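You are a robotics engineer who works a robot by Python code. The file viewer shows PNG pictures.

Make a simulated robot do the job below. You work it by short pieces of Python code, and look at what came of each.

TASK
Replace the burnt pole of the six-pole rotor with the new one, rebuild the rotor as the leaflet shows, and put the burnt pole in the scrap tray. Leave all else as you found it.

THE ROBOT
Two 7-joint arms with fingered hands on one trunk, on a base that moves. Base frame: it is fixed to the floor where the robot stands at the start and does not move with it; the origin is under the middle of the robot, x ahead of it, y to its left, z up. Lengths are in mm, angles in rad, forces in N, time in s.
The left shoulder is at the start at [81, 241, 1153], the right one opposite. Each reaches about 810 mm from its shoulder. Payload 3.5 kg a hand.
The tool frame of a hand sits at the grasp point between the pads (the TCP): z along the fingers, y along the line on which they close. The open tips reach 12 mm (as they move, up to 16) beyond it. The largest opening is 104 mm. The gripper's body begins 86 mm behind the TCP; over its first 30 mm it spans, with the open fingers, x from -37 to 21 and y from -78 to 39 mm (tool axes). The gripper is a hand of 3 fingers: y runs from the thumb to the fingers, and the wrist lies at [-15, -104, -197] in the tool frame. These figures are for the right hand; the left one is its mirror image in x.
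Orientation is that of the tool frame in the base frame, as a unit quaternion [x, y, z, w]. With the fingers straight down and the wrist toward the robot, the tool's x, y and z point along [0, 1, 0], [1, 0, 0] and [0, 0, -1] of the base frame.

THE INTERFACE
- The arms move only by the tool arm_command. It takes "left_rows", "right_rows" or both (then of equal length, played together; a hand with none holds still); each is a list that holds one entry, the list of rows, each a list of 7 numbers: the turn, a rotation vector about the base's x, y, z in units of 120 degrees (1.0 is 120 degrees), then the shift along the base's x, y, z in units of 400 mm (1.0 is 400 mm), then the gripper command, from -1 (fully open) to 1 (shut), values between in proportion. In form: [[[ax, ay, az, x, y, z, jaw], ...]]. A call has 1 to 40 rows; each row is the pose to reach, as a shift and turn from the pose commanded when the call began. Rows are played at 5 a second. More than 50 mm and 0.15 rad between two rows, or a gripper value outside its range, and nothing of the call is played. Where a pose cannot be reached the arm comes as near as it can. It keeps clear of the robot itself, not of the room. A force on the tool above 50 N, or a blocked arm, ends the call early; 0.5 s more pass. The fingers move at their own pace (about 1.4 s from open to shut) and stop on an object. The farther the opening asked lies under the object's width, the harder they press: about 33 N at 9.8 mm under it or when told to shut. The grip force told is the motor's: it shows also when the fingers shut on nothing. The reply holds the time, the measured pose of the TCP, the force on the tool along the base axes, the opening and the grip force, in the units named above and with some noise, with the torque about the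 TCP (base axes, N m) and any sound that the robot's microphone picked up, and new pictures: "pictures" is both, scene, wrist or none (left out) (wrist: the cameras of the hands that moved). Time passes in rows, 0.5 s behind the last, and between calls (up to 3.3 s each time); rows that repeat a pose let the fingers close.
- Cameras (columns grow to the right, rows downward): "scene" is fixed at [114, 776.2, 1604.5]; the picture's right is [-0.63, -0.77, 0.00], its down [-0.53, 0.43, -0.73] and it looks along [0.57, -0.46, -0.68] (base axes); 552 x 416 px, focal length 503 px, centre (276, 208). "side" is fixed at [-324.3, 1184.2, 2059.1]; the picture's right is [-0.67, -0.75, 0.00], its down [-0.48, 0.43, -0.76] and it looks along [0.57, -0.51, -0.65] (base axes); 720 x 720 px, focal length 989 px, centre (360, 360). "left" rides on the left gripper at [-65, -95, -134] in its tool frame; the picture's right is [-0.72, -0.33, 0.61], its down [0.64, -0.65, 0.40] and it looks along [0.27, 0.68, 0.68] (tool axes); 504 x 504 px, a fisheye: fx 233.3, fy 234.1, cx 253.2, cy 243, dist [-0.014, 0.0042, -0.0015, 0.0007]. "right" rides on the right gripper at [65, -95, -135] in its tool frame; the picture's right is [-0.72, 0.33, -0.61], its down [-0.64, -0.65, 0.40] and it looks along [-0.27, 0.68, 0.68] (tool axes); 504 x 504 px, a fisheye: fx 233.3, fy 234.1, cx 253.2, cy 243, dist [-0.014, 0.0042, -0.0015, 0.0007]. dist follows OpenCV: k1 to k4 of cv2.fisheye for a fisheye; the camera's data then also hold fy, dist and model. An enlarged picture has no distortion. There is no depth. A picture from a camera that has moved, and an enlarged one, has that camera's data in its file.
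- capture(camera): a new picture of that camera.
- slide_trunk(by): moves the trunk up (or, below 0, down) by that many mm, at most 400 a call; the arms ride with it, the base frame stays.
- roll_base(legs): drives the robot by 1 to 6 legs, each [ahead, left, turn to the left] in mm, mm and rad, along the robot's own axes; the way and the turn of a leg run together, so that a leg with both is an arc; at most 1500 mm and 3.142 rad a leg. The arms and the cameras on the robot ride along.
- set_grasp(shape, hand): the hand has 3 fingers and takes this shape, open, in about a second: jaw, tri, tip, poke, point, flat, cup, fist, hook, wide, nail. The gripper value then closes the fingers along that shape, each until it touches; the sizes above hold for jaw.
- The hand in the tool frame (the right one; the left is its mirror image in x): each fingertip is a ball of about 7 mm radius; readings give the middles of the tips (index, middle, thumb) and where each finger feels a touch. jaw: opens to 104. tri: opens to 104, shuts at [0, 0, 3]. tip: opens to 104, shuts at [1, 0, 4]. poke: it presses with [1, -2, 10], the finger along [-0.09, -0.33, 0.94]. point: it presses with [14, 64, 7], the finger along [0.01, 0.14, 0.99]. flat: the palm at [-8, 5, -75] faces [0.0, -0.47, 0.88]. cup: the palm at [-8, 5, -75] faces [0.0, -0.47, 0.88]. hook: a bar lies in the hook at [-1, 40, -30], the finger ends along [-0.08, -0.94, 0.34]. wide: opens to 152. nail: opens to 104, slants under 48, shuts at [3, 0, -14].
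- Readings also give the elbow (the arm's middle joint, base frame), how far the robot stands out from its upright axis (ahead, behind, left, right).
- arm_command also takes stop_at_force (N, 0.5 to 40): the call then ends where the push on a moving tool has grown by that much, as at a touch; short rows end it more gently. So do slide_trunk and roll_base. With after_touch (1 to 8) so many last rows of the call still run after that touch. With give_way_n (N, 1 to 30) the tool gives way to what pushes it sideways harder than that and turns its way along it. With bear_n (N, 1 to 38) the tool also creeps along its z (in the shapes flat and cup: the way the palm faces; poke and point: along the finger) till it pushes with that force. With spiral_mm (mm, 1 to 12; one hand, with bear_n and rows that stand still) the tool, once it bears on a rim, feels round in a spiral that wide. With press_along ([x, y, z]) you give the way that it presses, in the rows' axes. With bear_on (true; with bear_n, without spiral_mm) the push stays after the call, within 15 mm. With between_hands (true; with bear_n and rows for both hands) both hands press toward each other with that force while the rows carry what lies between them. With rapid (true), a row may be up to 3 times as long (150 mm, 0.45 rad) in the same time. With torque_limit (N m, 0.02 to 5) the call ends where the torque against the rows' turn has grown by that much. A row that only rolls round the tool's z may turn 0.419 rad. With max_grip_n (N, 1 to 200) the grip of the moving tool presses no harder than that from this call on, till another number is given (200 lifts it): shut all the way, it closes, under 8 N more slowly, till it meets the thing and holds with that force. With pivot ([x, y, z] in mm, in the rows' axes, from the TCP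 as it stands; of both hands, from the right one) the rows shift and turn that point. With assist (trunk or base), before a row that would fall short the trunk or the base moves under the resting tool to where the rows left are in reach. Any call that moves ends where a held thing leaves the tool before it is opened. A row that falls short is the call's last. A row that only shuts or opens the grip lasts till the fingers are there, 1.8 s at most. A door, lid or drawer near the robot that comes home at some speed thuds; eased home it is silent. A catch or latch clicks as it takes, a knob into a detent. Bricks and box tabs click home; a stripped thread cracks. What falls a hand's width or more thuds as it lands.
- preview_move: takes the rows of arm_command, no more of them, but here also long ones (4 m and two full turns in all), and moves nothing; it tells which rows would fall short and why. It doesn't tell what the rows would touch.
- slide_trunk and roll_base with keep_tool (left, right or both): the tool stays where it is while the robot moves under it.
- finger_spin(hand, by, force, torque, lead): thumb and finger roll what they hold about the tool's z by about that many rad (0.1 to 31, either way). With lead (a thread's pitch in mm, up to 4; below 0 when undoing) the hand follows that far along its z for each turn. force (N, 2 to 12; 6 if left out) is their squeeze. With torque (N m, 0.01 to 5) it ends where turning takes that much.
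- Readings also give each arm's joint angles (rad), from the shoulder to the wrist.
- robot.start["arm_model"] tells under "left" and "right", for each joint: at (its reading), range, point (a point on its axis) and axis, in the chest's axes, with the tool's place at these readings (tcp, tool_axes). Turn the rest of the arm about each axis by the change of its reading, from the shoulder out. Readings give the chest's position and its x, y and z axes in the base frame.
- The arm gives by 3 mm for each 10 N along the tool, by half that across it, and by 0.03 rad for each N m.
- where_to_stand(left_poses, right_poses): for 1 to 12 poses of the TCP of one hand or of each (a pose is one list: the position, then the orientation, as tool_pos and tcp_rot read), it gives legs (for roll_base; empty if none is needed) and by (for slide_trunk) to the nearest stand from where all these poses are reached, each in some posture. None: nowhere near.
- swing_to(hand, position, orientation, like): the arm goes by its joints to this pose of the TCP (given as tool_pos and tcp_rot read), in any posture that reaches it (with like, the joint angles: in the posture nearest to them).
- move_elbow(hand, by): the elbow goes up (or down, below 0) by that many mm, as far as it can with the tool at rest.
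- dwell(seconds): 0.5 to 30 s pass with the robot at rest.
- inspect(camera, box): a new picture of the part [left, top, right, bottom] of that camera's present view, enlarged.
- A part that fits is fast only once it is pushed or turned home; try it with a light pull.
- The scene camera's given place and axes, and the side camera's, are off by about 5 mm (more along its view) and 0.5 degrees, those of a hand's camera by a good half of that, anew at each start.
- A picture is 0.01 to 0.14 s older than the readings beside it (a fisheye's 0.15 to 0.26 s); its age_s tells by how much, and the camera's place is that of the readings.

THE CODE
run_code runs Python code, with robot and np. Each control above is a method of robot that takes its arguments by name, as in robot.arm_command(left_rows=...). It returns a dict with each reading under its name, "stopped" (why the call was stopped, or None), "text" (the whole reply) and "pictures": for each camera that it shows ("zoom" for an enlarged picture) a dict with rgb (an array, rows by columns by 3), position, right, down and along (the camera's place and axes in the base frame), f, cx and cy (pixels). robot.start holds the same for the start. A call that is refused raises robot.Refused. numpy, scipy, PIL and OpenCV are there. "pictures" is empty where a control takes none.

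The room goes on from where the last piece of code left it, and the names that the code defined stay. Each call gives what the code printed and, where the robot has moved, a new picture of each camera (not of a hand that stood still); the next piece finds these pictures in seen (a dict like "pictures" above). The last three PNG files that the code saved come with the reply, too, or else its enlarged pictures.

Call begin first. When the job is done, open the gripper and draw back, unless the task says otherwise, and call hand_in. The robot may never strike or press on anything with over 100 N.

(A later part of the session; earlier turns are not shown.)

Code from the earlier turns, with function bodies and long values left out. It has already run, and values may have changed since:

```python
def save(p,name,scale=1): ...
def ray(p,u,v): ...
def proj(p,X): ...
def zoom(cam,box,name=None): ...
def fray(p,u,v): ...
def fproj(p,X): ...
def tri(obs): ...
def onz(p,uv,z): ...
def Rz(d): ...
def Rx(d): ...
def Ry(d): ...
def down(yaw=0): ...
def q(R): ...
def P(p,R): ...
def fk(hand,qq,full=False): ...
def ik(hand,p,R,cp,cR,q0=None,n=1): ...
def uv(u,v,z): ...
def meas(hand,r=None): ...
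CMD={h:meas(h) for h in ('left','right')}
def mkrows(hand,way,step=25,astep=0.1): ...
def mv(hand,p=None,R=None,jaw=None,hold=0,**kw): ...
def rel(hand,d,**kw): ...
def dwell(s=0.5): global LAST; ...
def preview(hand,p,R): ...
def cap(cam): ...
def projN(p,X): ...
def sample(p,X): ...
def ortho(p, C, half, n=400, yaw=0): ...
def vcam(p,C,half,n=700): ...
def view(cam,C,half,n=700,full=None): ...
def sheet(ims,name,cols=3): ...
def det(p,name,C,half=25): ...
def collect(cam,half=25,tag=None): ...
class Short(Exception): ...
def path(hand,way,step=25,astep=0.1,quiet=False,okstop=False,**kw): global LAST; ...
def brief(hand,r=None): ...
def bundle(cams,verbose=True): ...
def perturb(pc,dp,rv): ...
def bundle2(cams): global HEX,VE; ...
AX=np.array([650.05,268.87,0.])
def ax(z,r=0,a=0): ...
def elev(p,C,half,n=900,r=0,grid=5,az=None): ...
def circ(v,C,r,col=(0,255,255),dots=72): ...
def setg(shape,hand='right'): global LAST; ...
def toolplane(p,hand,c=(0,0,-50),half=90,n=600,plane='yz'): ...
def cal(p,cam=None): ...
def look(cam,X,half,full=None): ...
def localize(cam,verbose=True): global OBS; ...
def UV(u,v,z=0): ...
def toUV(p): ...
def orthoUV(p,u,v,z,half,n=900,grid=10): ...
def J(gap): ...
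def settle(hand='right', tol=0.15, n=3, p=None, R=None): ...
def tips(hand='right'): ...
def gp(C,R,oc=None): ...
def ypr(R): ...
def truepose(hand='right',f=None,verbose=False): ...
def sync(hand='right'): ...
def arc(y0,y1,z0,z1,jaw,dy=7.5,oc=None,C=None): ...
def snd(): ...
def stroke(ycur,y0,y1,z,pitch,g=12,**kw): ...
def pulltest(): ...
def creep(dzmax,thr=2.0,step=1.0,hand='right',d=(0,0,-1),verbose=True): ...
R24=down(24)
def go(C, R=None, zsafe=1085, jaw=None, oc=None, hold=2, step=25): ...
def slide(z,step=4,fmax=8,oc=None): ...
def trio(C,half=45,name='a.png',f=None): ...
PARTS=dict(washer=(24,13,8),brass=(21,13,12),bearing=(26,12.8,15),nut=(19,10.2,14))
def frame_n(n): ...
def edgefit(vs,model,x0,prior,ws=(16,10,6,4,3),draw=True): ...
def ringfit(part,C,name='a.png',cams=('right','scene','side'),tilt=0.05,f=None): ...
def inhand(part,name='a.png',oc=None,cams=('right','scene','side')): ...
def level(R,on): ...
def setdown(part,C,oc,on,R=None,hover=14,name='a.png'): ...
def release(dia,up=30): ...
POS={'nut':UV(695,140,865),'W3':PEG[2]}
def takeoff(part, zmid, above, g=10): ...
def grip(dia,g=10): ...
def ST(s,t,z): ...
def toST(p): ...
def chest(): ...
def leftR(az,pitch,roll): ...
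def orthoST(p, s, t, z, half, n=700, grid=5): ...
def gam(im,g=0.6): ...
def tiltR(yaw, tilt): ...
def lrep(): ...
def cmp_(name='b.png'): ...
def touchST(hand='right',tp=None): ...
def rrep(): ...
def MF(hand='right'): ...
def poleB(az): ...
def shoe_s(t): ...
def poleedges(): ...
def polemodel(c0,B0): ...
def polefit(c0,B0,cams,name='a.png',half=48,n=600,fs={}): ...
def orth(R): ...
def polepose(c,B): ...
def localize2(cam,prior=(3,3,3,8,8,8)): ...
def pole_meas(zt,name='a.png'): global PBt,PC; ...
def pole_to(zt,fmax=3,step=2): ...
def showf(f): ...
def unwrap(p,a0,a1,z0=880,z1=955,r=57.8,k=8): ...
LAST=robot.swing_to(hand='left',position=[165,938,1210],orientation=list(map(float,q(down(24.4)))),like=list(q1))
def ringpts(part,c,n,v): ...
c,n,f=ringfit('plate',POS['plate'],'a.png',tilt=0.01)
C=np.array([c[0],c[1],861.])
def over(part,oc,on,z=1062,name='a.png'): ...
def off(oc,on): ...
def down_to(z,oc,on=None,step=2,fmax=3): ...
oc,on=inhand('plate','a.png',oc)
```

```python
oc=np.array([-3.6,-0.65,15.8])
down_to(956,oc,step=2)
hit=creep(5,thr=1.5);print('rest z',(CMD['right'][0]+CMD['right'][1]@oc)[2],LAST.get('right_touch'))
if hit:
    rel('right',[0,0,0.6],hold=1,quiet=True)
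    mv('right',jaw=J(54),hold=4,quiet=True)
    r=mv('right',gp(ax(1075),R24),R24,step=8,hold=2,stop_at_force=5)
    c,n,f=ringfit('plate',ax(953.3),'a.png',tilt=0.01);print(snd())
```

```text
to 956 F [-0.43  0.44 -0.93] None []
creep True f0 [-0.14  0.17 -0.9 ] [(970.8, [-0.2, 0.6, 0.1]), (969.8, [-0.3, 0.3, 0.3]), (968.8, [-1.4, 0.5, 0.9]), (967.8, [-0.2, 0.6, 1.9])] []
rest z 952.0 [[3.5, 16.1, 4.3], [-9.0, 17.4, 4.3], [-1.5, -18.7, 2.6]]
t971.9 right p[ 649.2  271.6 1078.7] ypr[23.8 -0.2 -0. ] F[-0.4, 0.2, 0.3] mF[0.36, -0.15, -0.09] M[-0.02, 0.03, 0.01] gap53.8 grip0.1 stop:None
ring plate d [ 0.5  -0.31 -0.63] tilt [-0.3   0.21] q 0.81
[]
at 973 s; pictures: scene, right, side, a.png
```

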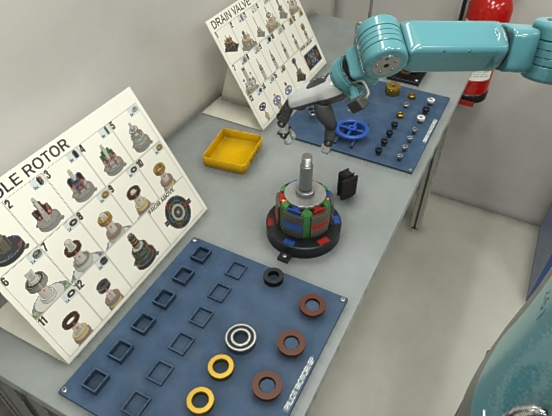

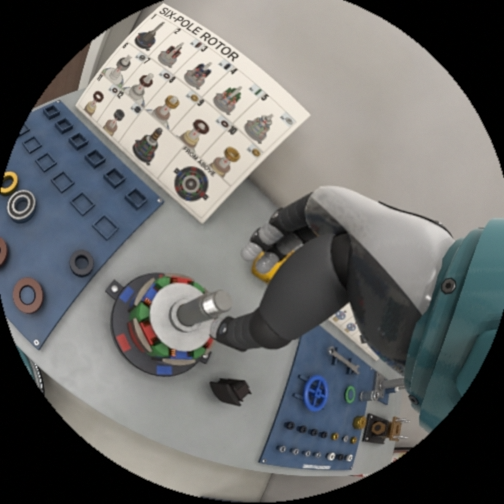

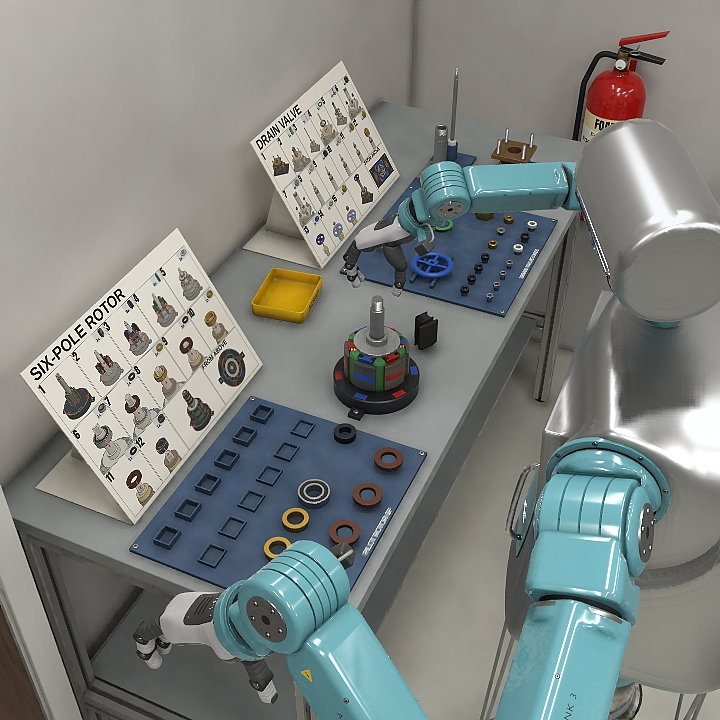

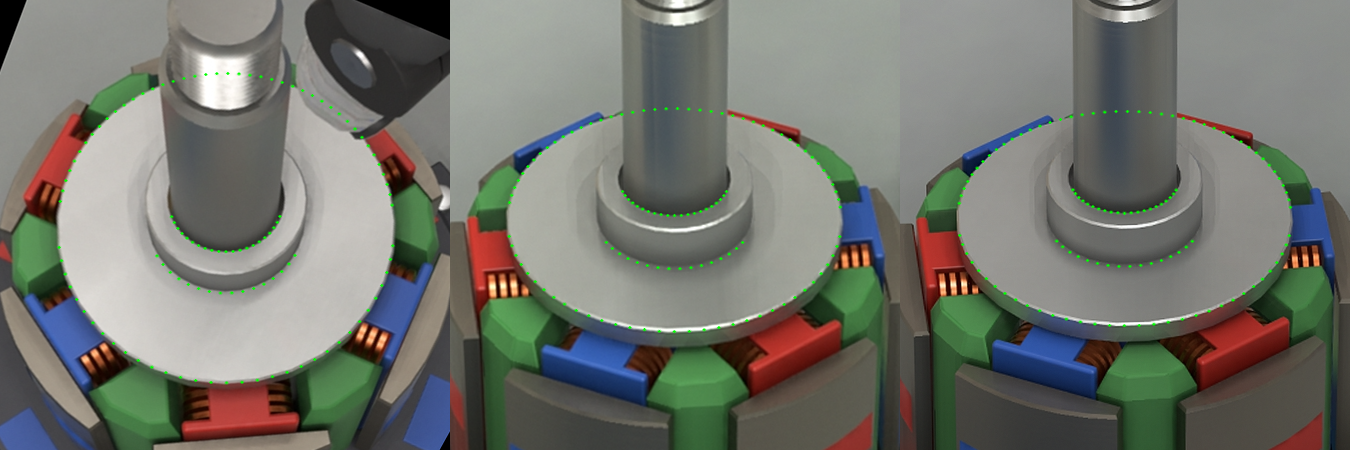

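```python
Cb=np.array([*POS['bearing'][:2],865.5])
go(Cb+[0,0,45],R24,zsafe=1085,jaw=J(70));sync()
c,n,f=ringfit('bearing',Cb,'a.png',tilt=0.002)
vs=trio(Cb,32,'b.png',f)
print(toUV(c),LAST['right_elbow'])
```

```text
sync [-0.33 -0.95  0.42] [ 0.02 -0.07 -0.06]
ring bearing d [-0.02 -0.03 -1.59] tilt [ 2.09 -0.96] q 0.71
[682.326 282.465 863.909] [419.5, 197.0, 1143.4]
at 983 s; pictures: scene, right, side, a.png, b.png
```

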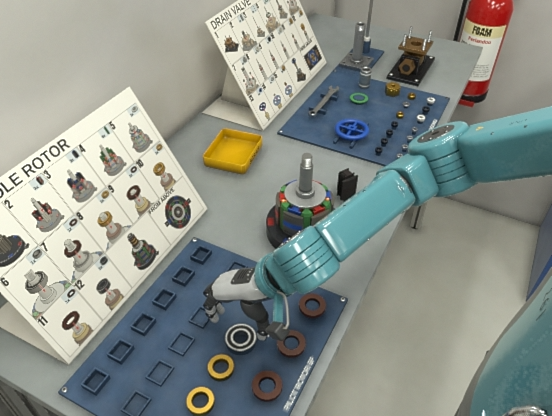

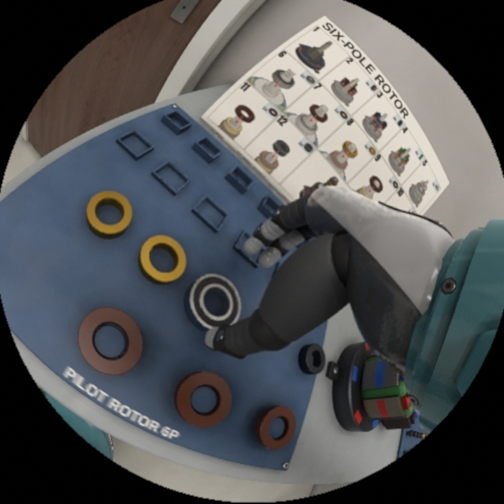

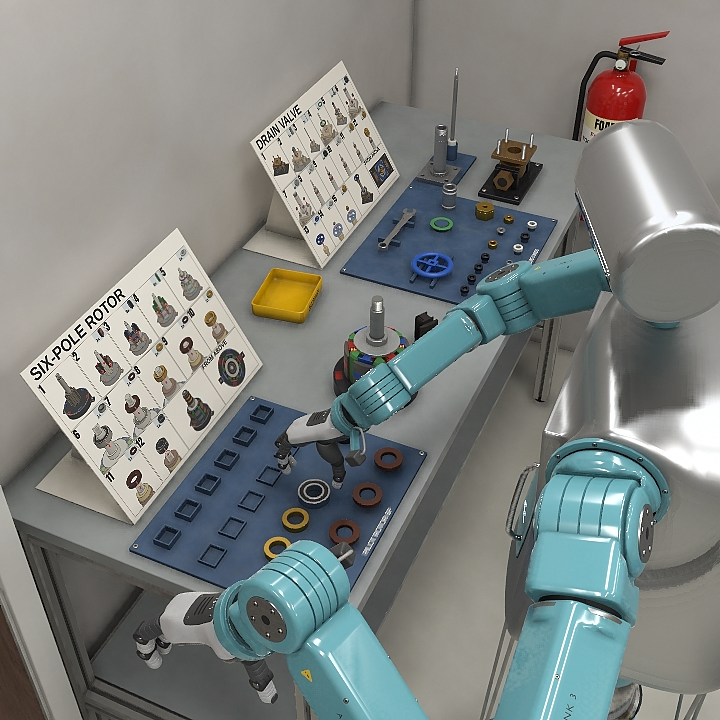

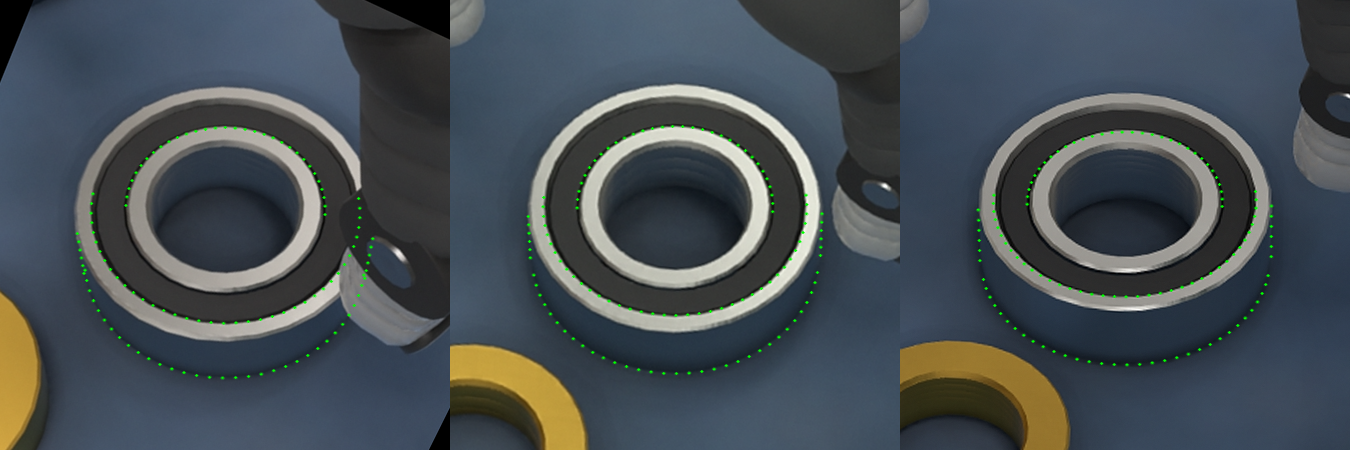

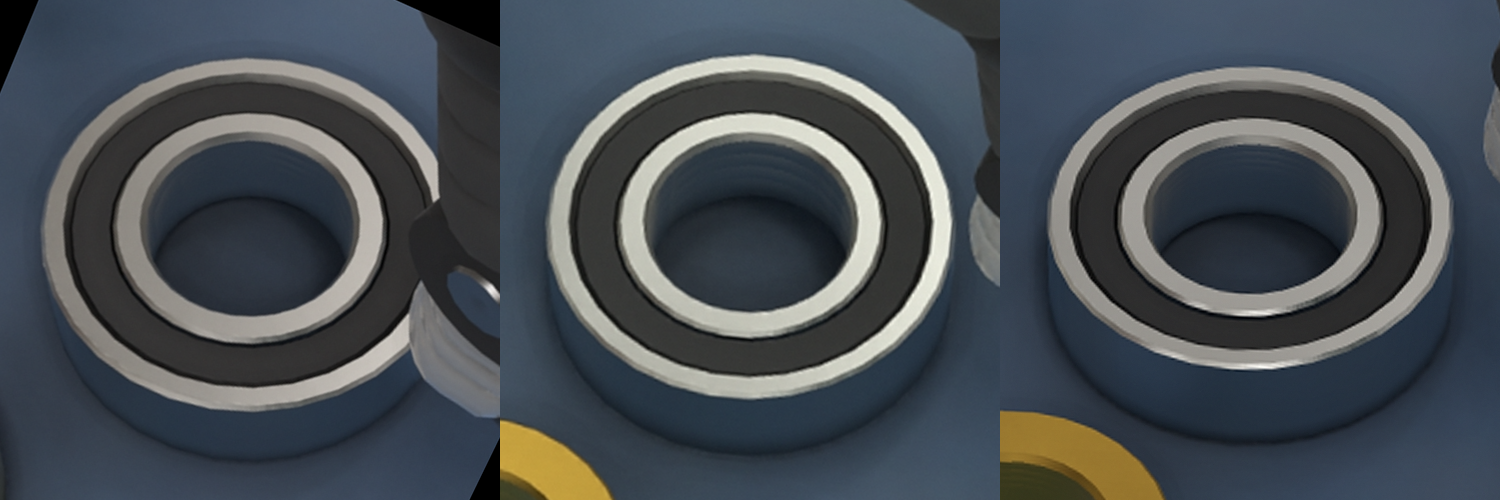

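```python
BR=np.array([23.3,17.3,13.4,25.6,25.7,7.5])
def bearpts(c,n,v,BR):
    a,b,n=frame_n(n);d=v['position']-c;t0=np.arctan2(d@b,d@a);out=[]
    def add(r,h,ts):
        t=t0+np.radians(ts);P=c+h*n+r*(np.cos(t)[:,None]*a+np.sin(t)[:,None]*b);T=-np.sin(t)[:,None]*a+np.cos(t)[:,None]*b;out.append((P,T))
    h=BR[5];add(BR[0],h,np.arange(-85,86,5.));add(BR[1],h,np.arange(95,266,6.));add(BR[2],h,np.arange(-70,71,7.));add(BR[3],h-0.2,np.arange(95,266,5.));add(BR[4],h-0.6,np.arange(-80,81,5.))
    return np.vstack([o[0] for o in out]),np.vstack([o[1] for o in out])
vs=[view(k,Cb,40,450,f if k=='right' else None) for k in('right','scene','side')]
x,q_=edgefit(vs,lambda y,v:bearpts(np.r_[y[:2],865.5],[0,0,1],v,y[2:]),np.r_[Cb[:2],BR],np.array([3,3,1,1,1,1,1,1.]),ws=(6,4,3,3))
print(x[:2]-Cb[:2],x[2:],q_);BR=x[2:];sheet(vs,'b.png');Cb[:2]=x[:2]
_rp2=ringpts
def ringpts(part,c,n,v): return bearpts(c,n,v,BR) if part=='bearing' else _rp2(part,c,n,v)
c,n,f=ringfit('bearing',Cb,'a.png')
```

```text
[-0.227  0.111] [23.009 16.563 13.526 25.612 25.875  7.139] 0.9629629629629629
ring bearing d [-0.02  0.02  0.04] tilt [-0.    0.01] q 0.96
at 987 s; pictures: b.png, a.png
```

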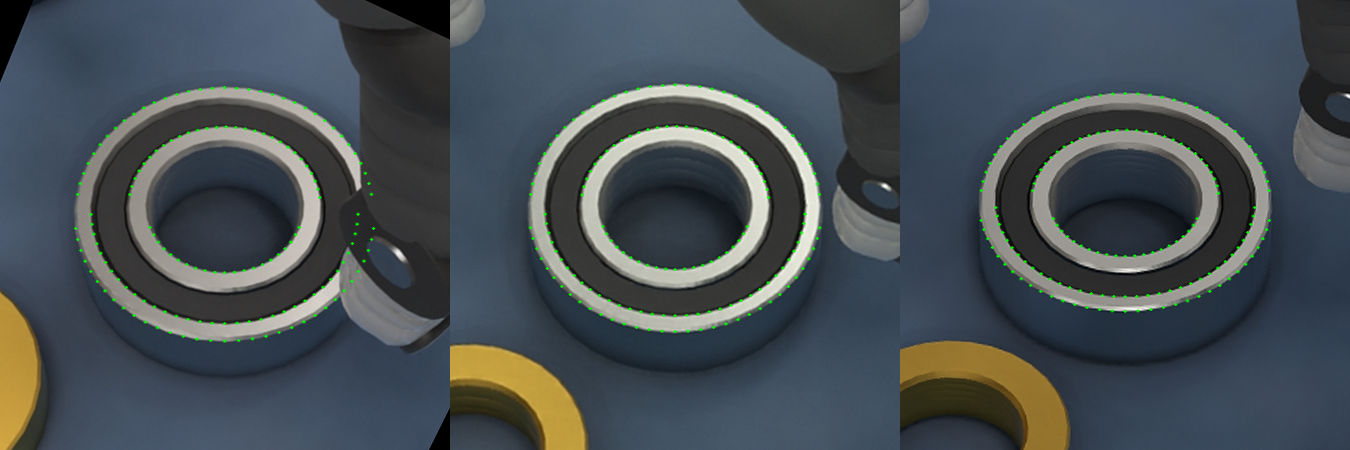

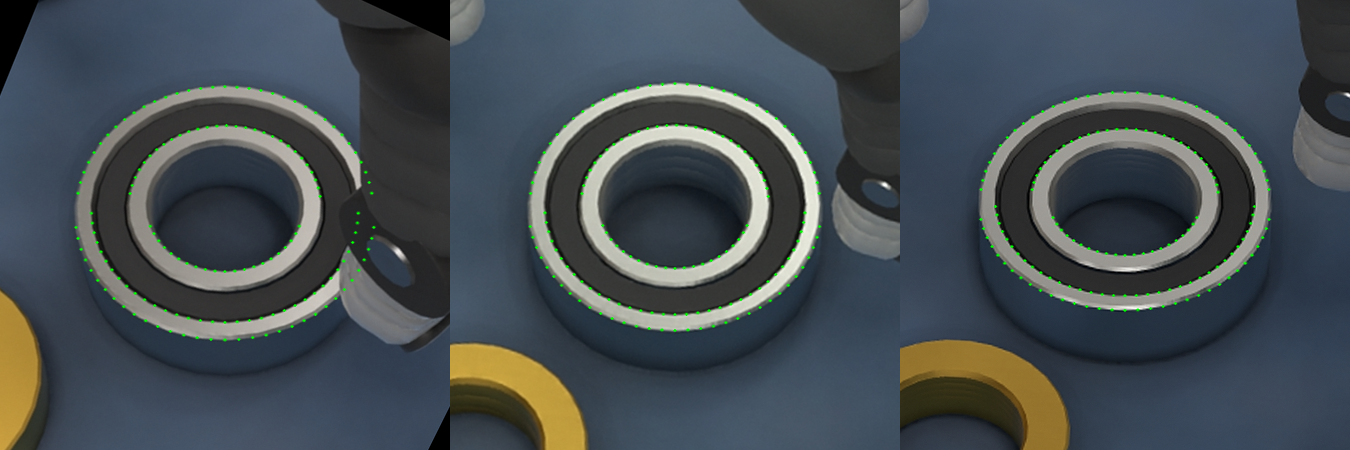

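```python
def pick(part,C,above,g,gap=None,lift=25):
    dia=2*PARTS[part][0];oc=np.array([-3.2,-0.4,3.5+above]);j=J(gap or dia+14)
    mv('right',gp(C+[0,0,16],R24,oc),R24,j,step=10,hold=3,quiet=True)
    mv('right',gp(C,R24,oc),R24,step=3,hold=3,stop_at_force=3)
    if LAST['stopped']: raise Short('touch')
    grip(dia,g);rel('right',[0,0,lift],step=5,hold=3,quiet=True);print('F',MF(),LAST['right_finger_gap'],snd())
    return oc
oc=pick('bearing',Cb,1.7,14)
oc,on=inhand('bearing','b.png',oc)
oc,on=over('bearing',oc,on,1066)
```

```text
t992.1 right p[512.6 534.  870.2] ypr[23.8 -0.2 -0. ] F[0.1, -0.4, -0.1] mF[0.52, -0.37, -0.2] M[-0.01, 0.03, 0.02] gap66.5 grip0.2 stop:None
t995.1 right p[512.7 533.9 869.9] ypr[23.8 -0.2 -0. ] F[-0.3, -0.7, -0.5] mF[-0.1, -0.08, -0.1] M[-0.01, 0.02, 0.0] gap44.1 grip14.0 stop:None
    right_touch: [[4.1, 22.7, 2.7], [-11.6, 24.1, 3.4], [0.6, -25.6, 2.7]]
   tips [[7.3, 28.3, 2.5], [-10.9, 29.2, 4.3], [1.0, -31.6, 3.3]]
F [ 0.39  0.2  -1.02] 44.1 []
true-cmd [0.32 0.65 0.19] [ 0.01 -0.07 -0.1 ]
ring bearing d [ 0.17 -0.39  0.53] tilt [ 0.12 -0.77] q 0.76
oc [-3.63 -0.4   4.67] on [-0.013 -0.002 -1.   ]
true-cmd [-0.39 -0.31 -0.32] [-0.13  0.32 -0.01]
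ring bearing d [ 0.44 -0.54 -0.34] tilt [0.2  1.49] q 0.79
oc [-4.3  -0.21  5.02] on [ 0.009  0.005 -1.   ]
   off axis [ 0.02 -0.86] z 1065.34 tilt [0.2  1.49]
at 1006 s; pictures: scene, right, side, b.png, a.png
```

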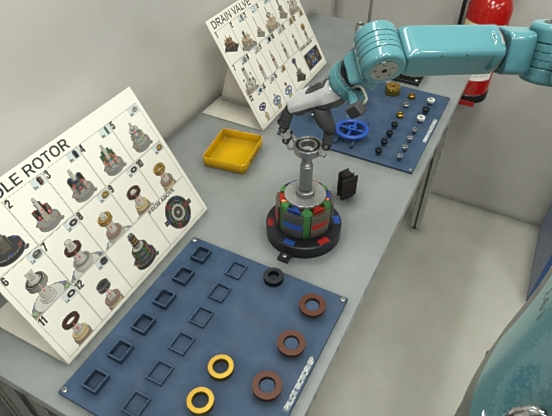

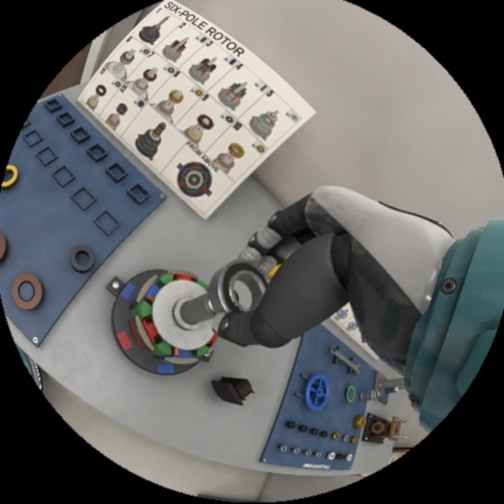

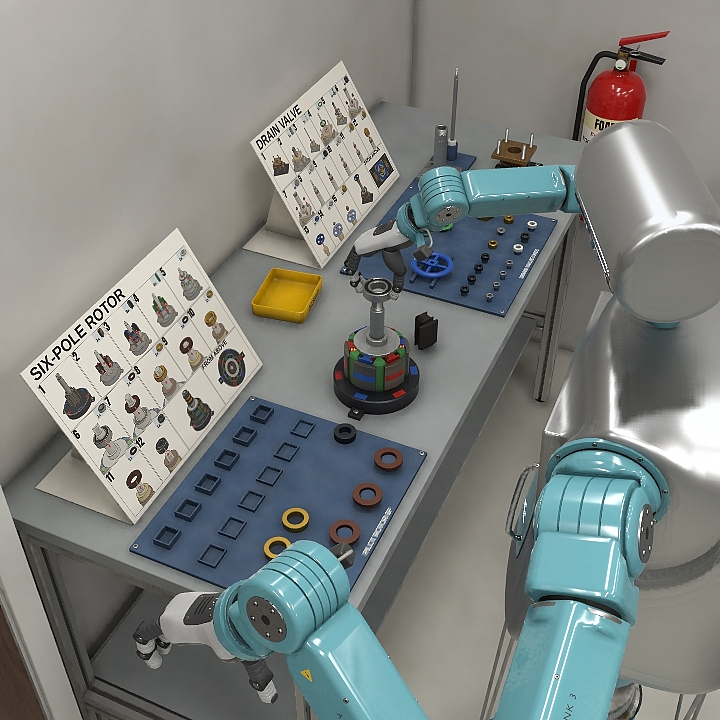

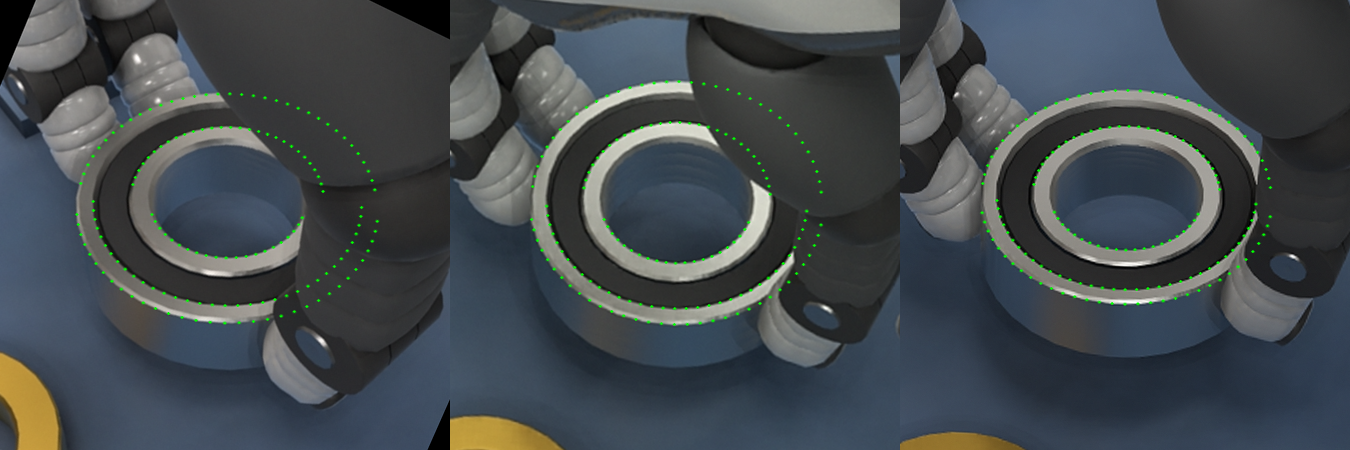

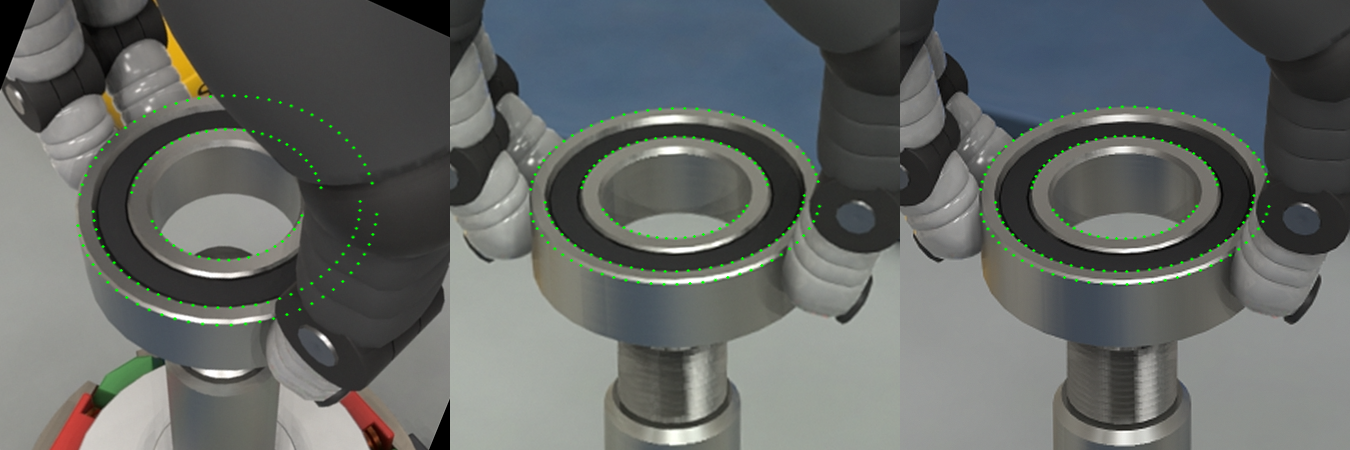

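```python
def put(part,zseat,oc,on):
    H=PARTS[part][2];dia=2*PARTS[part][0]
    if not down_to(max(1027.3+H/2+3,zseat+5),oc,on,step=3): raise Short('a')
    oc,on=inhand(part,'b.png',oc);off(oc,on)
    if zseat+4<1020:
        if not down_to(max(1018,zseat+4),oc,on,step=1.5): raise Short('b')
    if not down_to(zseat+2.5,oc,None,step=3): raise Short('c')
    hit=creep(6,thr=1.8);z=(CMD['right'][0]+CMD['right'][1]@oc)[2];print('rest z',z,'want',zseat)
    if not(hit and z<zseat+1.2): raise Short('not seated')
    rel('right',[0,0,0.6],hold=1,quiet=True)
    mv('right',jaw=J(dia+14),hold=4,quiet=True)
    r=mv('right',gp(ax(1075),R24),R24,step=8,hold=2,stop_at_force=5,quiet=True)
    c,n,f=ringfit(part,ax(zseat),'a.png',tilt=0.02);print(snd(),r['stopped'])
put('bearing',975.8,oc,on)
```

```text
to 1037.8 F [ 0.25 -0.17 -1.56] None []
true-cmd [1.   0.02 0.62] [ 0.04 -0.25  0.05]
ring bearing d [-0.01  0.01 -0.1 ] tilt [-0.52 -0.28] q 0.79
oc [-4.28 -0.22  5.13] on [ 0.007 -0.001 -1.   ]
   off axis [1.01 0.03] z 1038.32 tilt [-0.52 -0.28]
   to 1018 F [ 0.15 -0.09 -0.71] None []
   to 978.3 F [ 0.63 -0.57 -0.98] None []
creep True f0 [ 0.03 -0.51 -1.29] [(982.5, [0.2, 0.2, 0.2]), (981.5, [-0.3, -0.1, 0.0]), (980.5, [-0.0, 0.2, 1.0]), (979.5, [0.7, -0.6, 2.6])] []
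rest z 974.3 want 975.8
ring bearing d [-0.56  0.48  0.05] tilt [-0.05 -0.01] q 0.76
[] None
at 1032 s; pictures: scene, right, side, b.png, a.png
```

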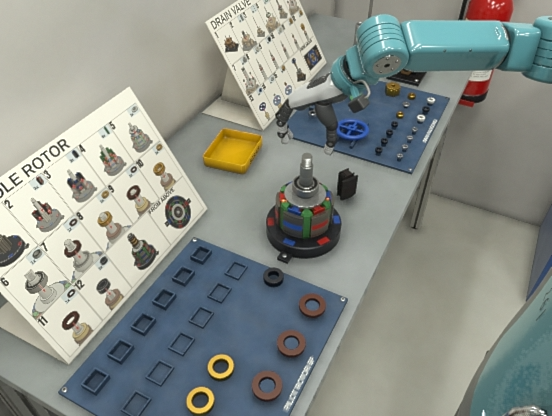

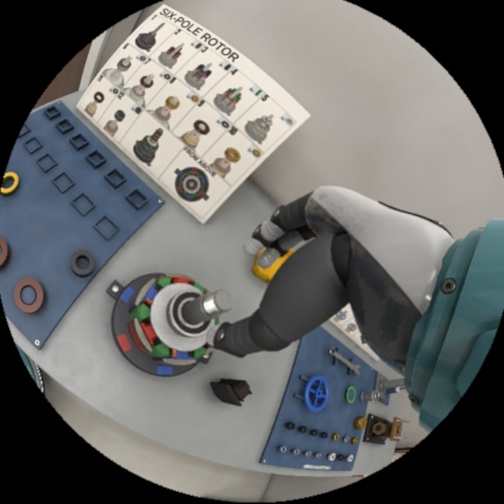

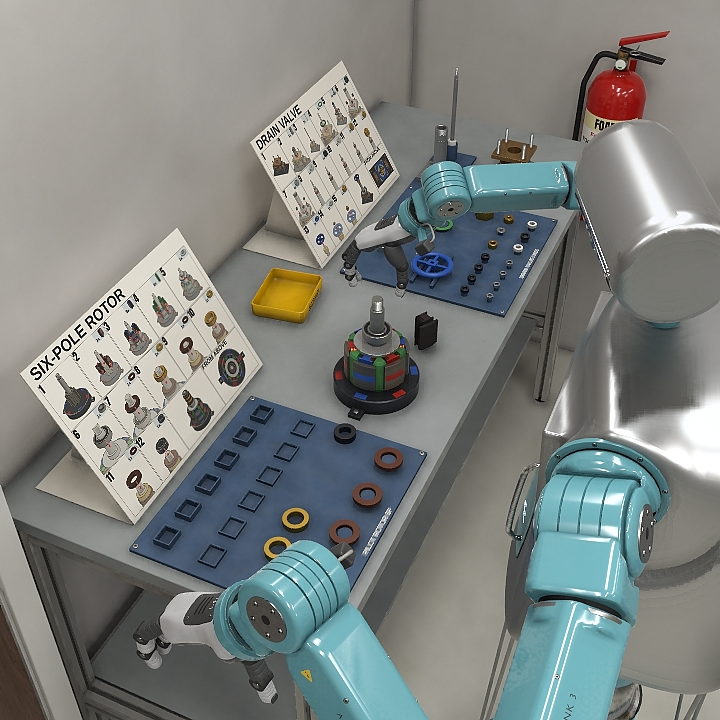

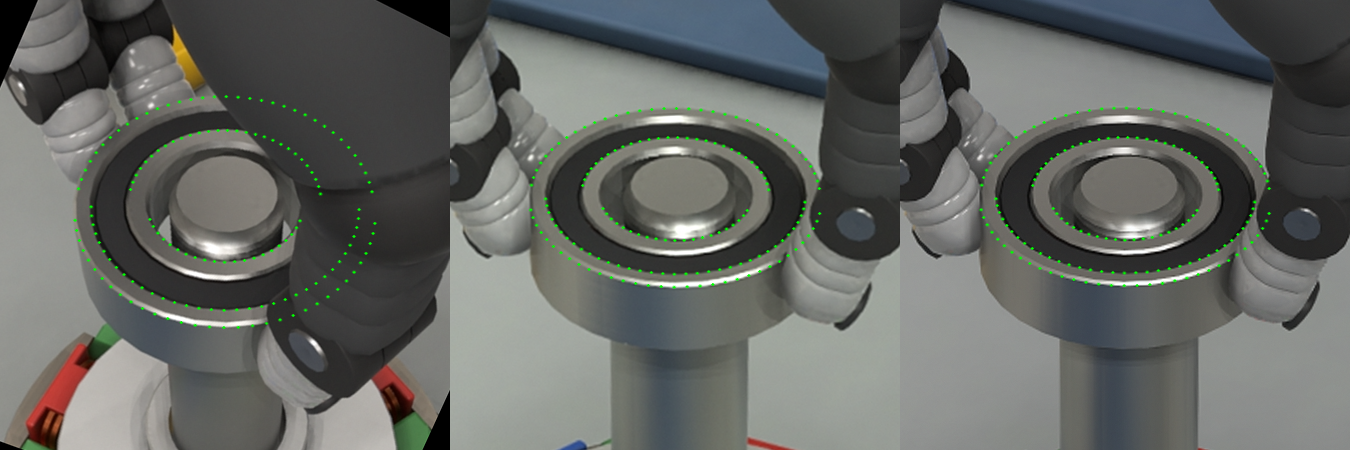

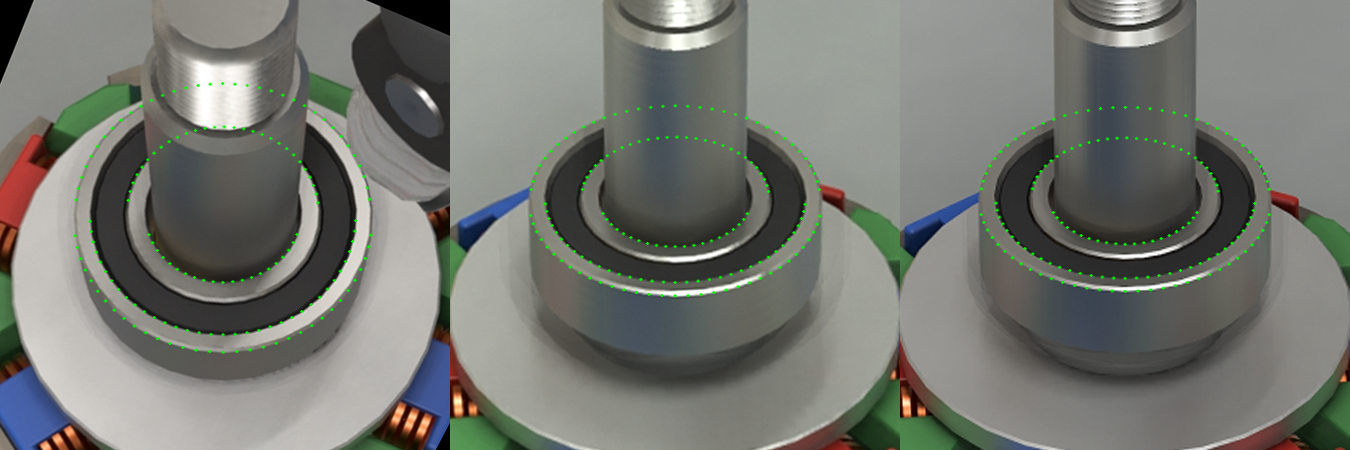

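```python
def fetch(part,key,zmid,above,g,gap=None):
    C=np.array([*POS[key][:2],zmid]);dia=2*PARTS[part][0]
    go(C+[0,0,40],R24,zsafe=1085,jaw=J(gap or dia+14));sync()
    c,n,f=ringfit(part,C,'c.png',tilt=0.01)
    if np.linalg.norm(c-C)>3.5: raise Short('where')
    C[:2]=c[:2]
    oc=pick(part,C,above,g,gap)
    oc,on=inhand(part,'b.png',oc)
    return over(part,oc,on,1064)
oc,on=fetch('washer','W1',871,1.5,10)
```

```text
sync [-0.16  0.75 -1.33] [0.05 0.07 0.11]
ring washer d [-0.11  0.1  -0.26] tilt [ 0.21 -0.27] q 0.91
t1044.2 right p[485.5 397.4 876.7] ypr[24.1  0.1  0.1] F[-0.2, 0.4, -0.3] mF[-0.05, -0.1, 0.06] M[-0.01, -0.02, 0.02] gap62.1 grip0.1 stop:None
t1047.2 right p[485.5 397.5 876.7] ypr[24.1  0.1  0.1] F[-0.2, 1.2, 0.0] mF[-0.05, 0.33, -0.08] M[0.02, -0.02, -0.01] gap40.2 grip10.0 stop:None
    right_touch: [[3.8, 22.1, 4.1], [-10.0, 21.9, 3.7], [-1.2, -24.0, 2.8]]
   tips [[6.0, 26.4, 4.4], [-10.9, 26.7, 3.9], [0.8, -29.2, 3.5]]
F [-0.11  0.29 -0.39] 40.2 []
true-cmd [-0.1  -0.68  0.17] [0.07 0.02 0.08]
ring washer d [-0.01 -0.37 -0.3 ] tilt [0.99 0.22] q 0.71
oc [-3.54 -0.56  5.3 ] on [-0.002  0.018 -1.   ]
true-cmd [0.22 0.33 0.54] [-0.14  0.04 -0.27]
ring washer d [ 0.38 -0.27 -0.6 ] tilt [-0.34 -0.1 ] q 0.72
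oc [-3.93 -0.34  5.91] on [-0.004  0.01  -1.   ]
   off axis [0.58 0.05] z 1063.94 tilt [-0.34 -0.1 ]
at 1057 s; pictures: scene, right, side, c.png, b.png, a.png
```

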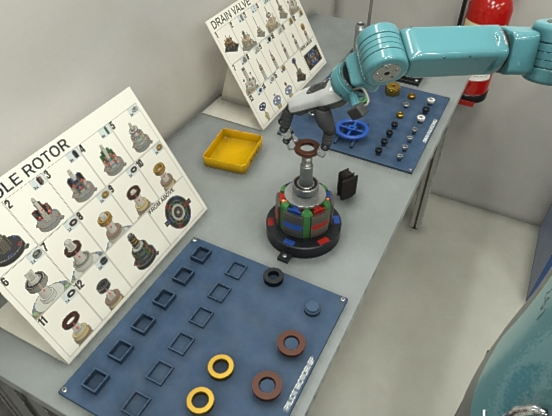

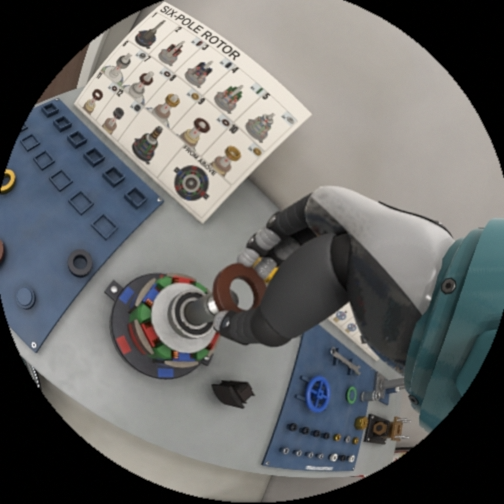

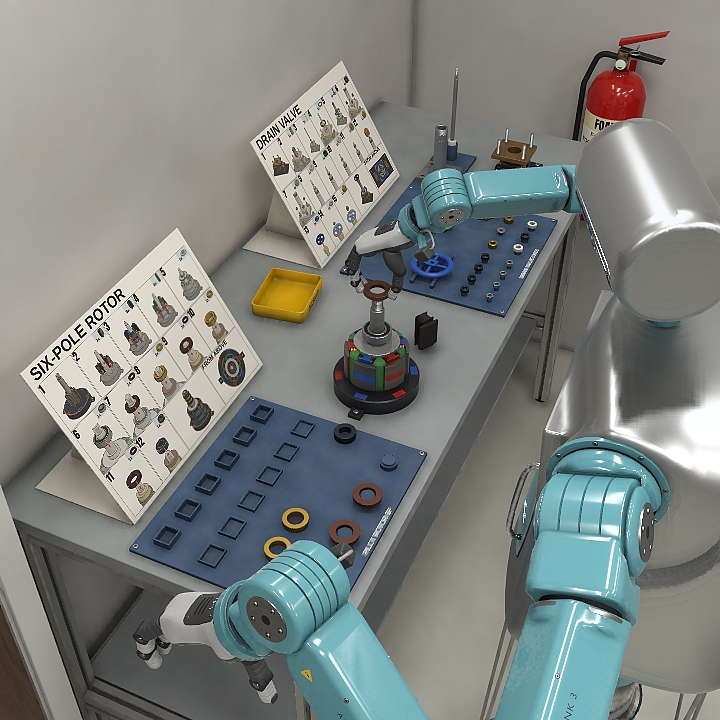

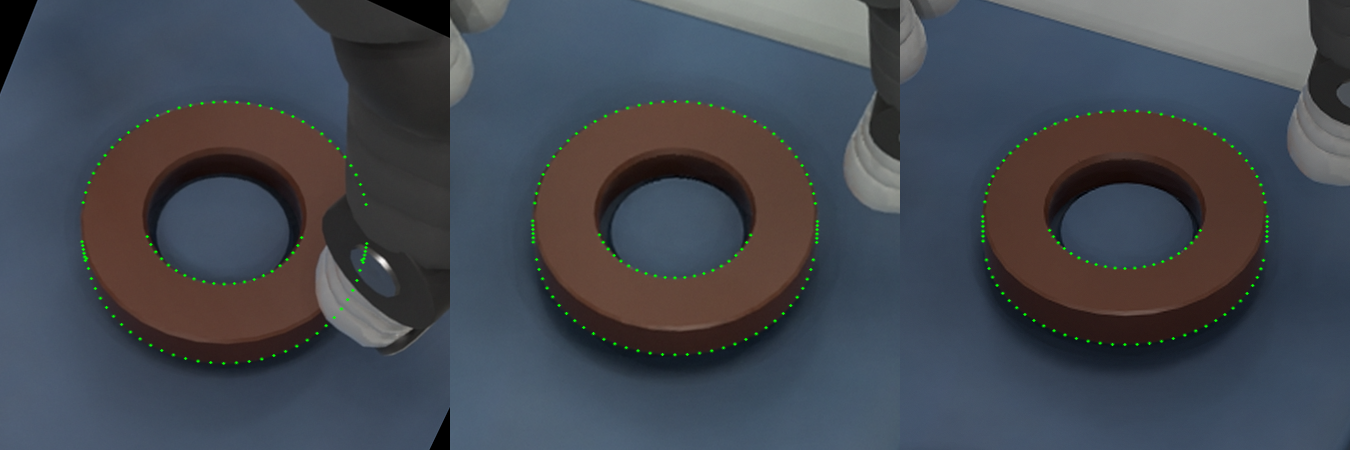

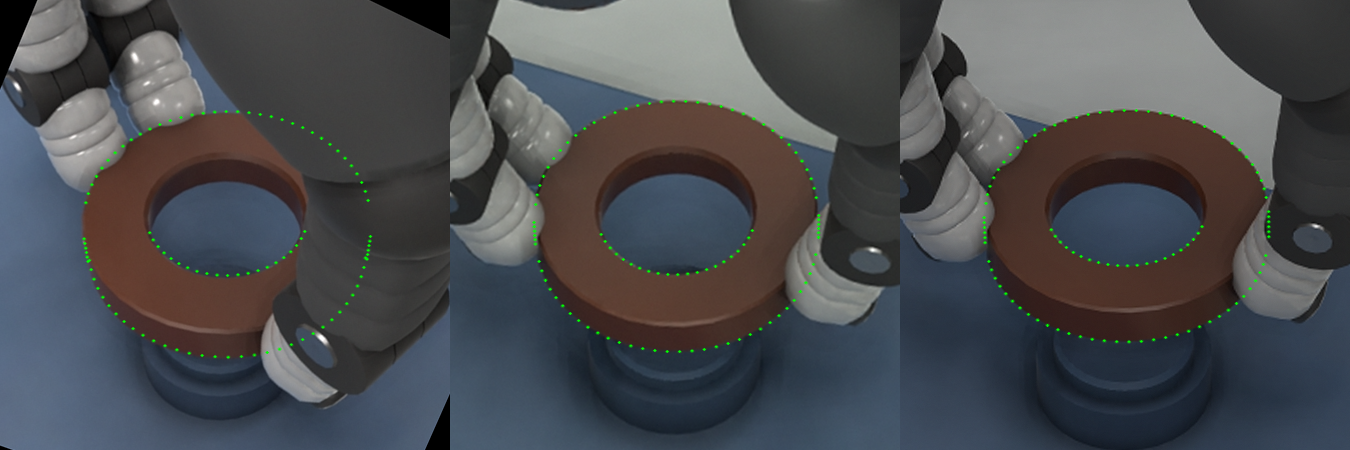

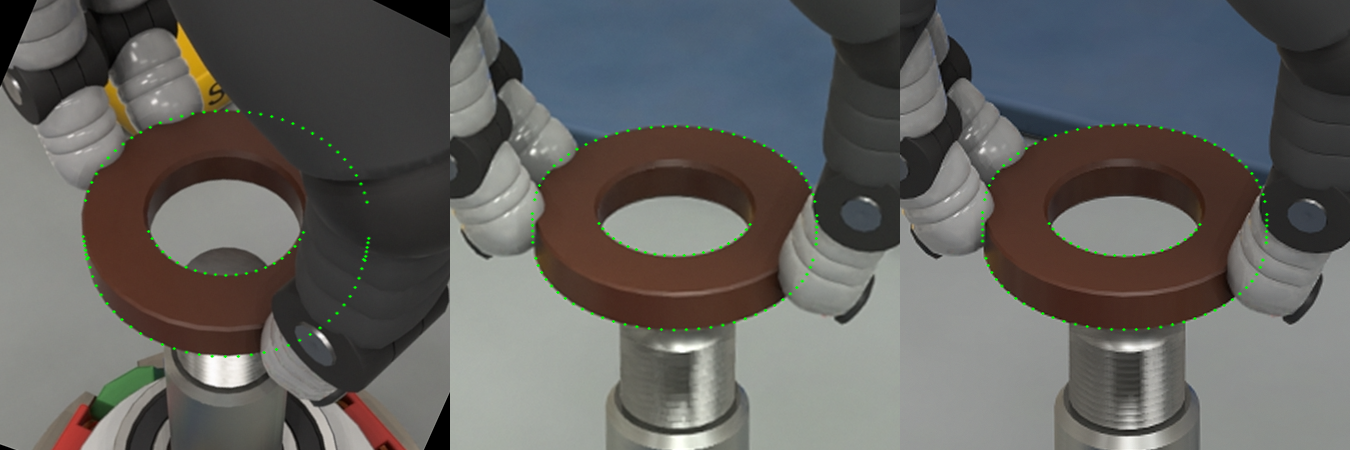

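```python
put('washer',987.3,oc,on)
```

```text
to 1034.3 F [ 0.09 -0.33 -0.14] None []
true-cmd [-0.76 -0.07 -0.57] [0.36 0.02 0.02]
ring washer d [-0.19 -0.21  0.36] tilt [-0.15 -0.95] q 0.72
oc [-4.04 -0.59  5.55] on [-0.012  0.003 -1.   ]
   off axis [-0.95 -0.24] z 1034.06 tilt [-0.15 -0.95]
   to 1018 F [ 0.14  0.07 -0.35] None []
   to 989.8 F [-0.23 -0.33 -0.39] None []
creep True f0 [-0.33 -0.33 -0.11] [(994.3, [0.6, 0.2, 0.3]), (993.3, [0.3, 0.4, 0.1]), (992.3, [0.6, 0.1, 0.3]), (991.3, [0.3, 0.3, 1.8]), (990.3, [0.8, 0.0, 2.5])] []
rest z 984.8 want 987.3
ring washer d [ 0.5   0.29 -1.52] tilt [-0.86  2.56] q 0.56
[] None
at 1082 s; pictures: scene, right, side, b.png, a.png
```

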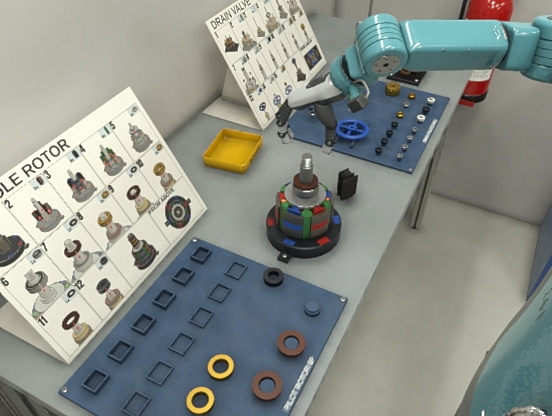

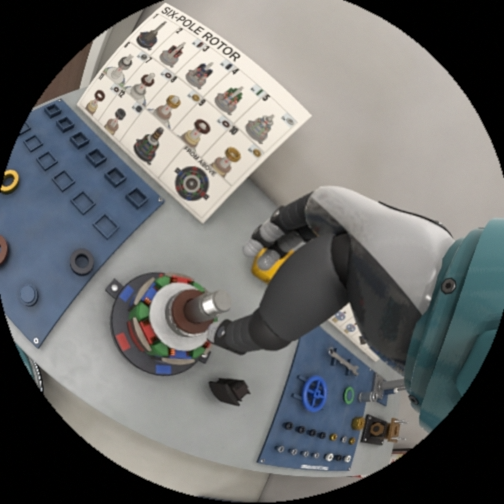

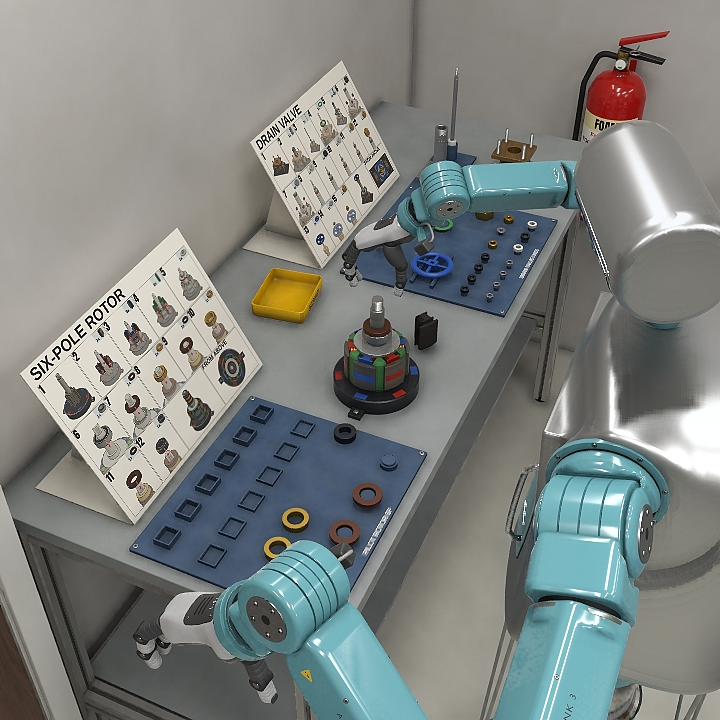

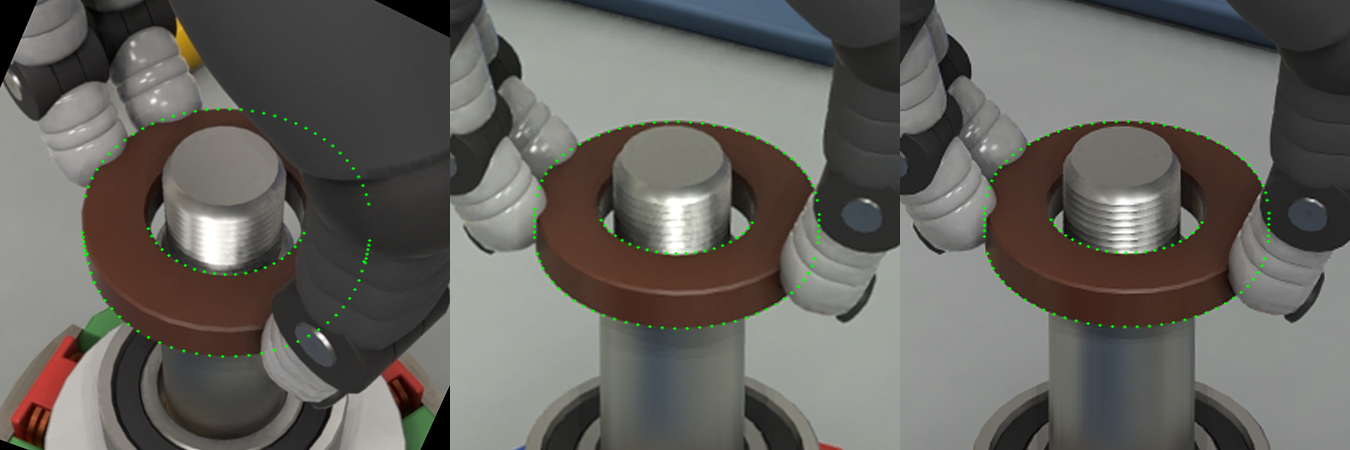

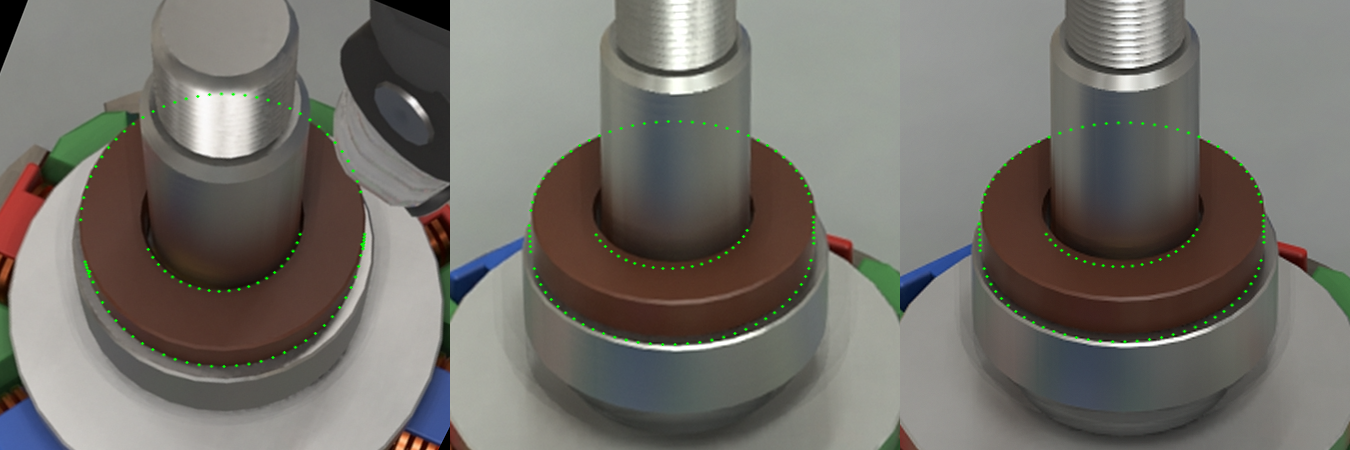

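```python
oc,on=fetch('brass','B1',864,2.7,12)
```

```text
sync [ 0.66 -1.26  0.91] [-0.31  0.03  0.31]
ring brass d [ 0.21 -0.17 -0.5 ] tilt [ 0.45 -0.16] q 0.92
t1096.2 right p[492.9 590.3 870.8] ypr[23.7 -0.1 -0.4] F[-0.7, 1.1, -0.4] mF[0.12, 0.06, 0.74] M[0.01, -0.01, 0.0] gap56.3 grip0.0 stop:None
t1099.2 right p[493.  590.4 870.8] ypr[23.7 -0.1 -0.4] F[-0.2, 0.4, -0.2] mF[0.13, 0.08, 0.29] M[-0.03, -0.01, 0.0] gap35.6 grip7.9 stop:None
    right_touch: [[5.2, 19.5, 4.9], [-10.2, 20.2, 4.5], [-0.6, -20.6, 3.3]]
   tips [[5.6, 22.9, 5.1], [-11.5, 24.5, 4.3], [0.1, -27.1, 1.9]]
F [ 0.03 -0.33 -0.8 ] 35.2 []
true-cmd [ 0.14  0.82 -0.32] [-0.35 -0.03 -0.29]
ring brass d [ 0.55 -0.38 -0.29] tilt [ 1.24 -0.59] q 0.61
oc [-3.77 -0.05  6.5 ] on [-0.024  0.014 -1.   ]
true-cmd [-0.25  1.42  0.4 ] [ 0.4  -0.11 -0.05]
ring brass d [ 0.29 -0.56 -0.27] tilt [-0.64 -0.6 ] q 0.7
oc [-4.39 -0.01  6.78] on [-0.023  0.004 -1.   ]
   off axis [0.05 0.9 ] z 1064.11 tilt [-0.64 -0.6 ]
at 1111 s; pictures: scene, right, side, c.png, b.png, a.png
```

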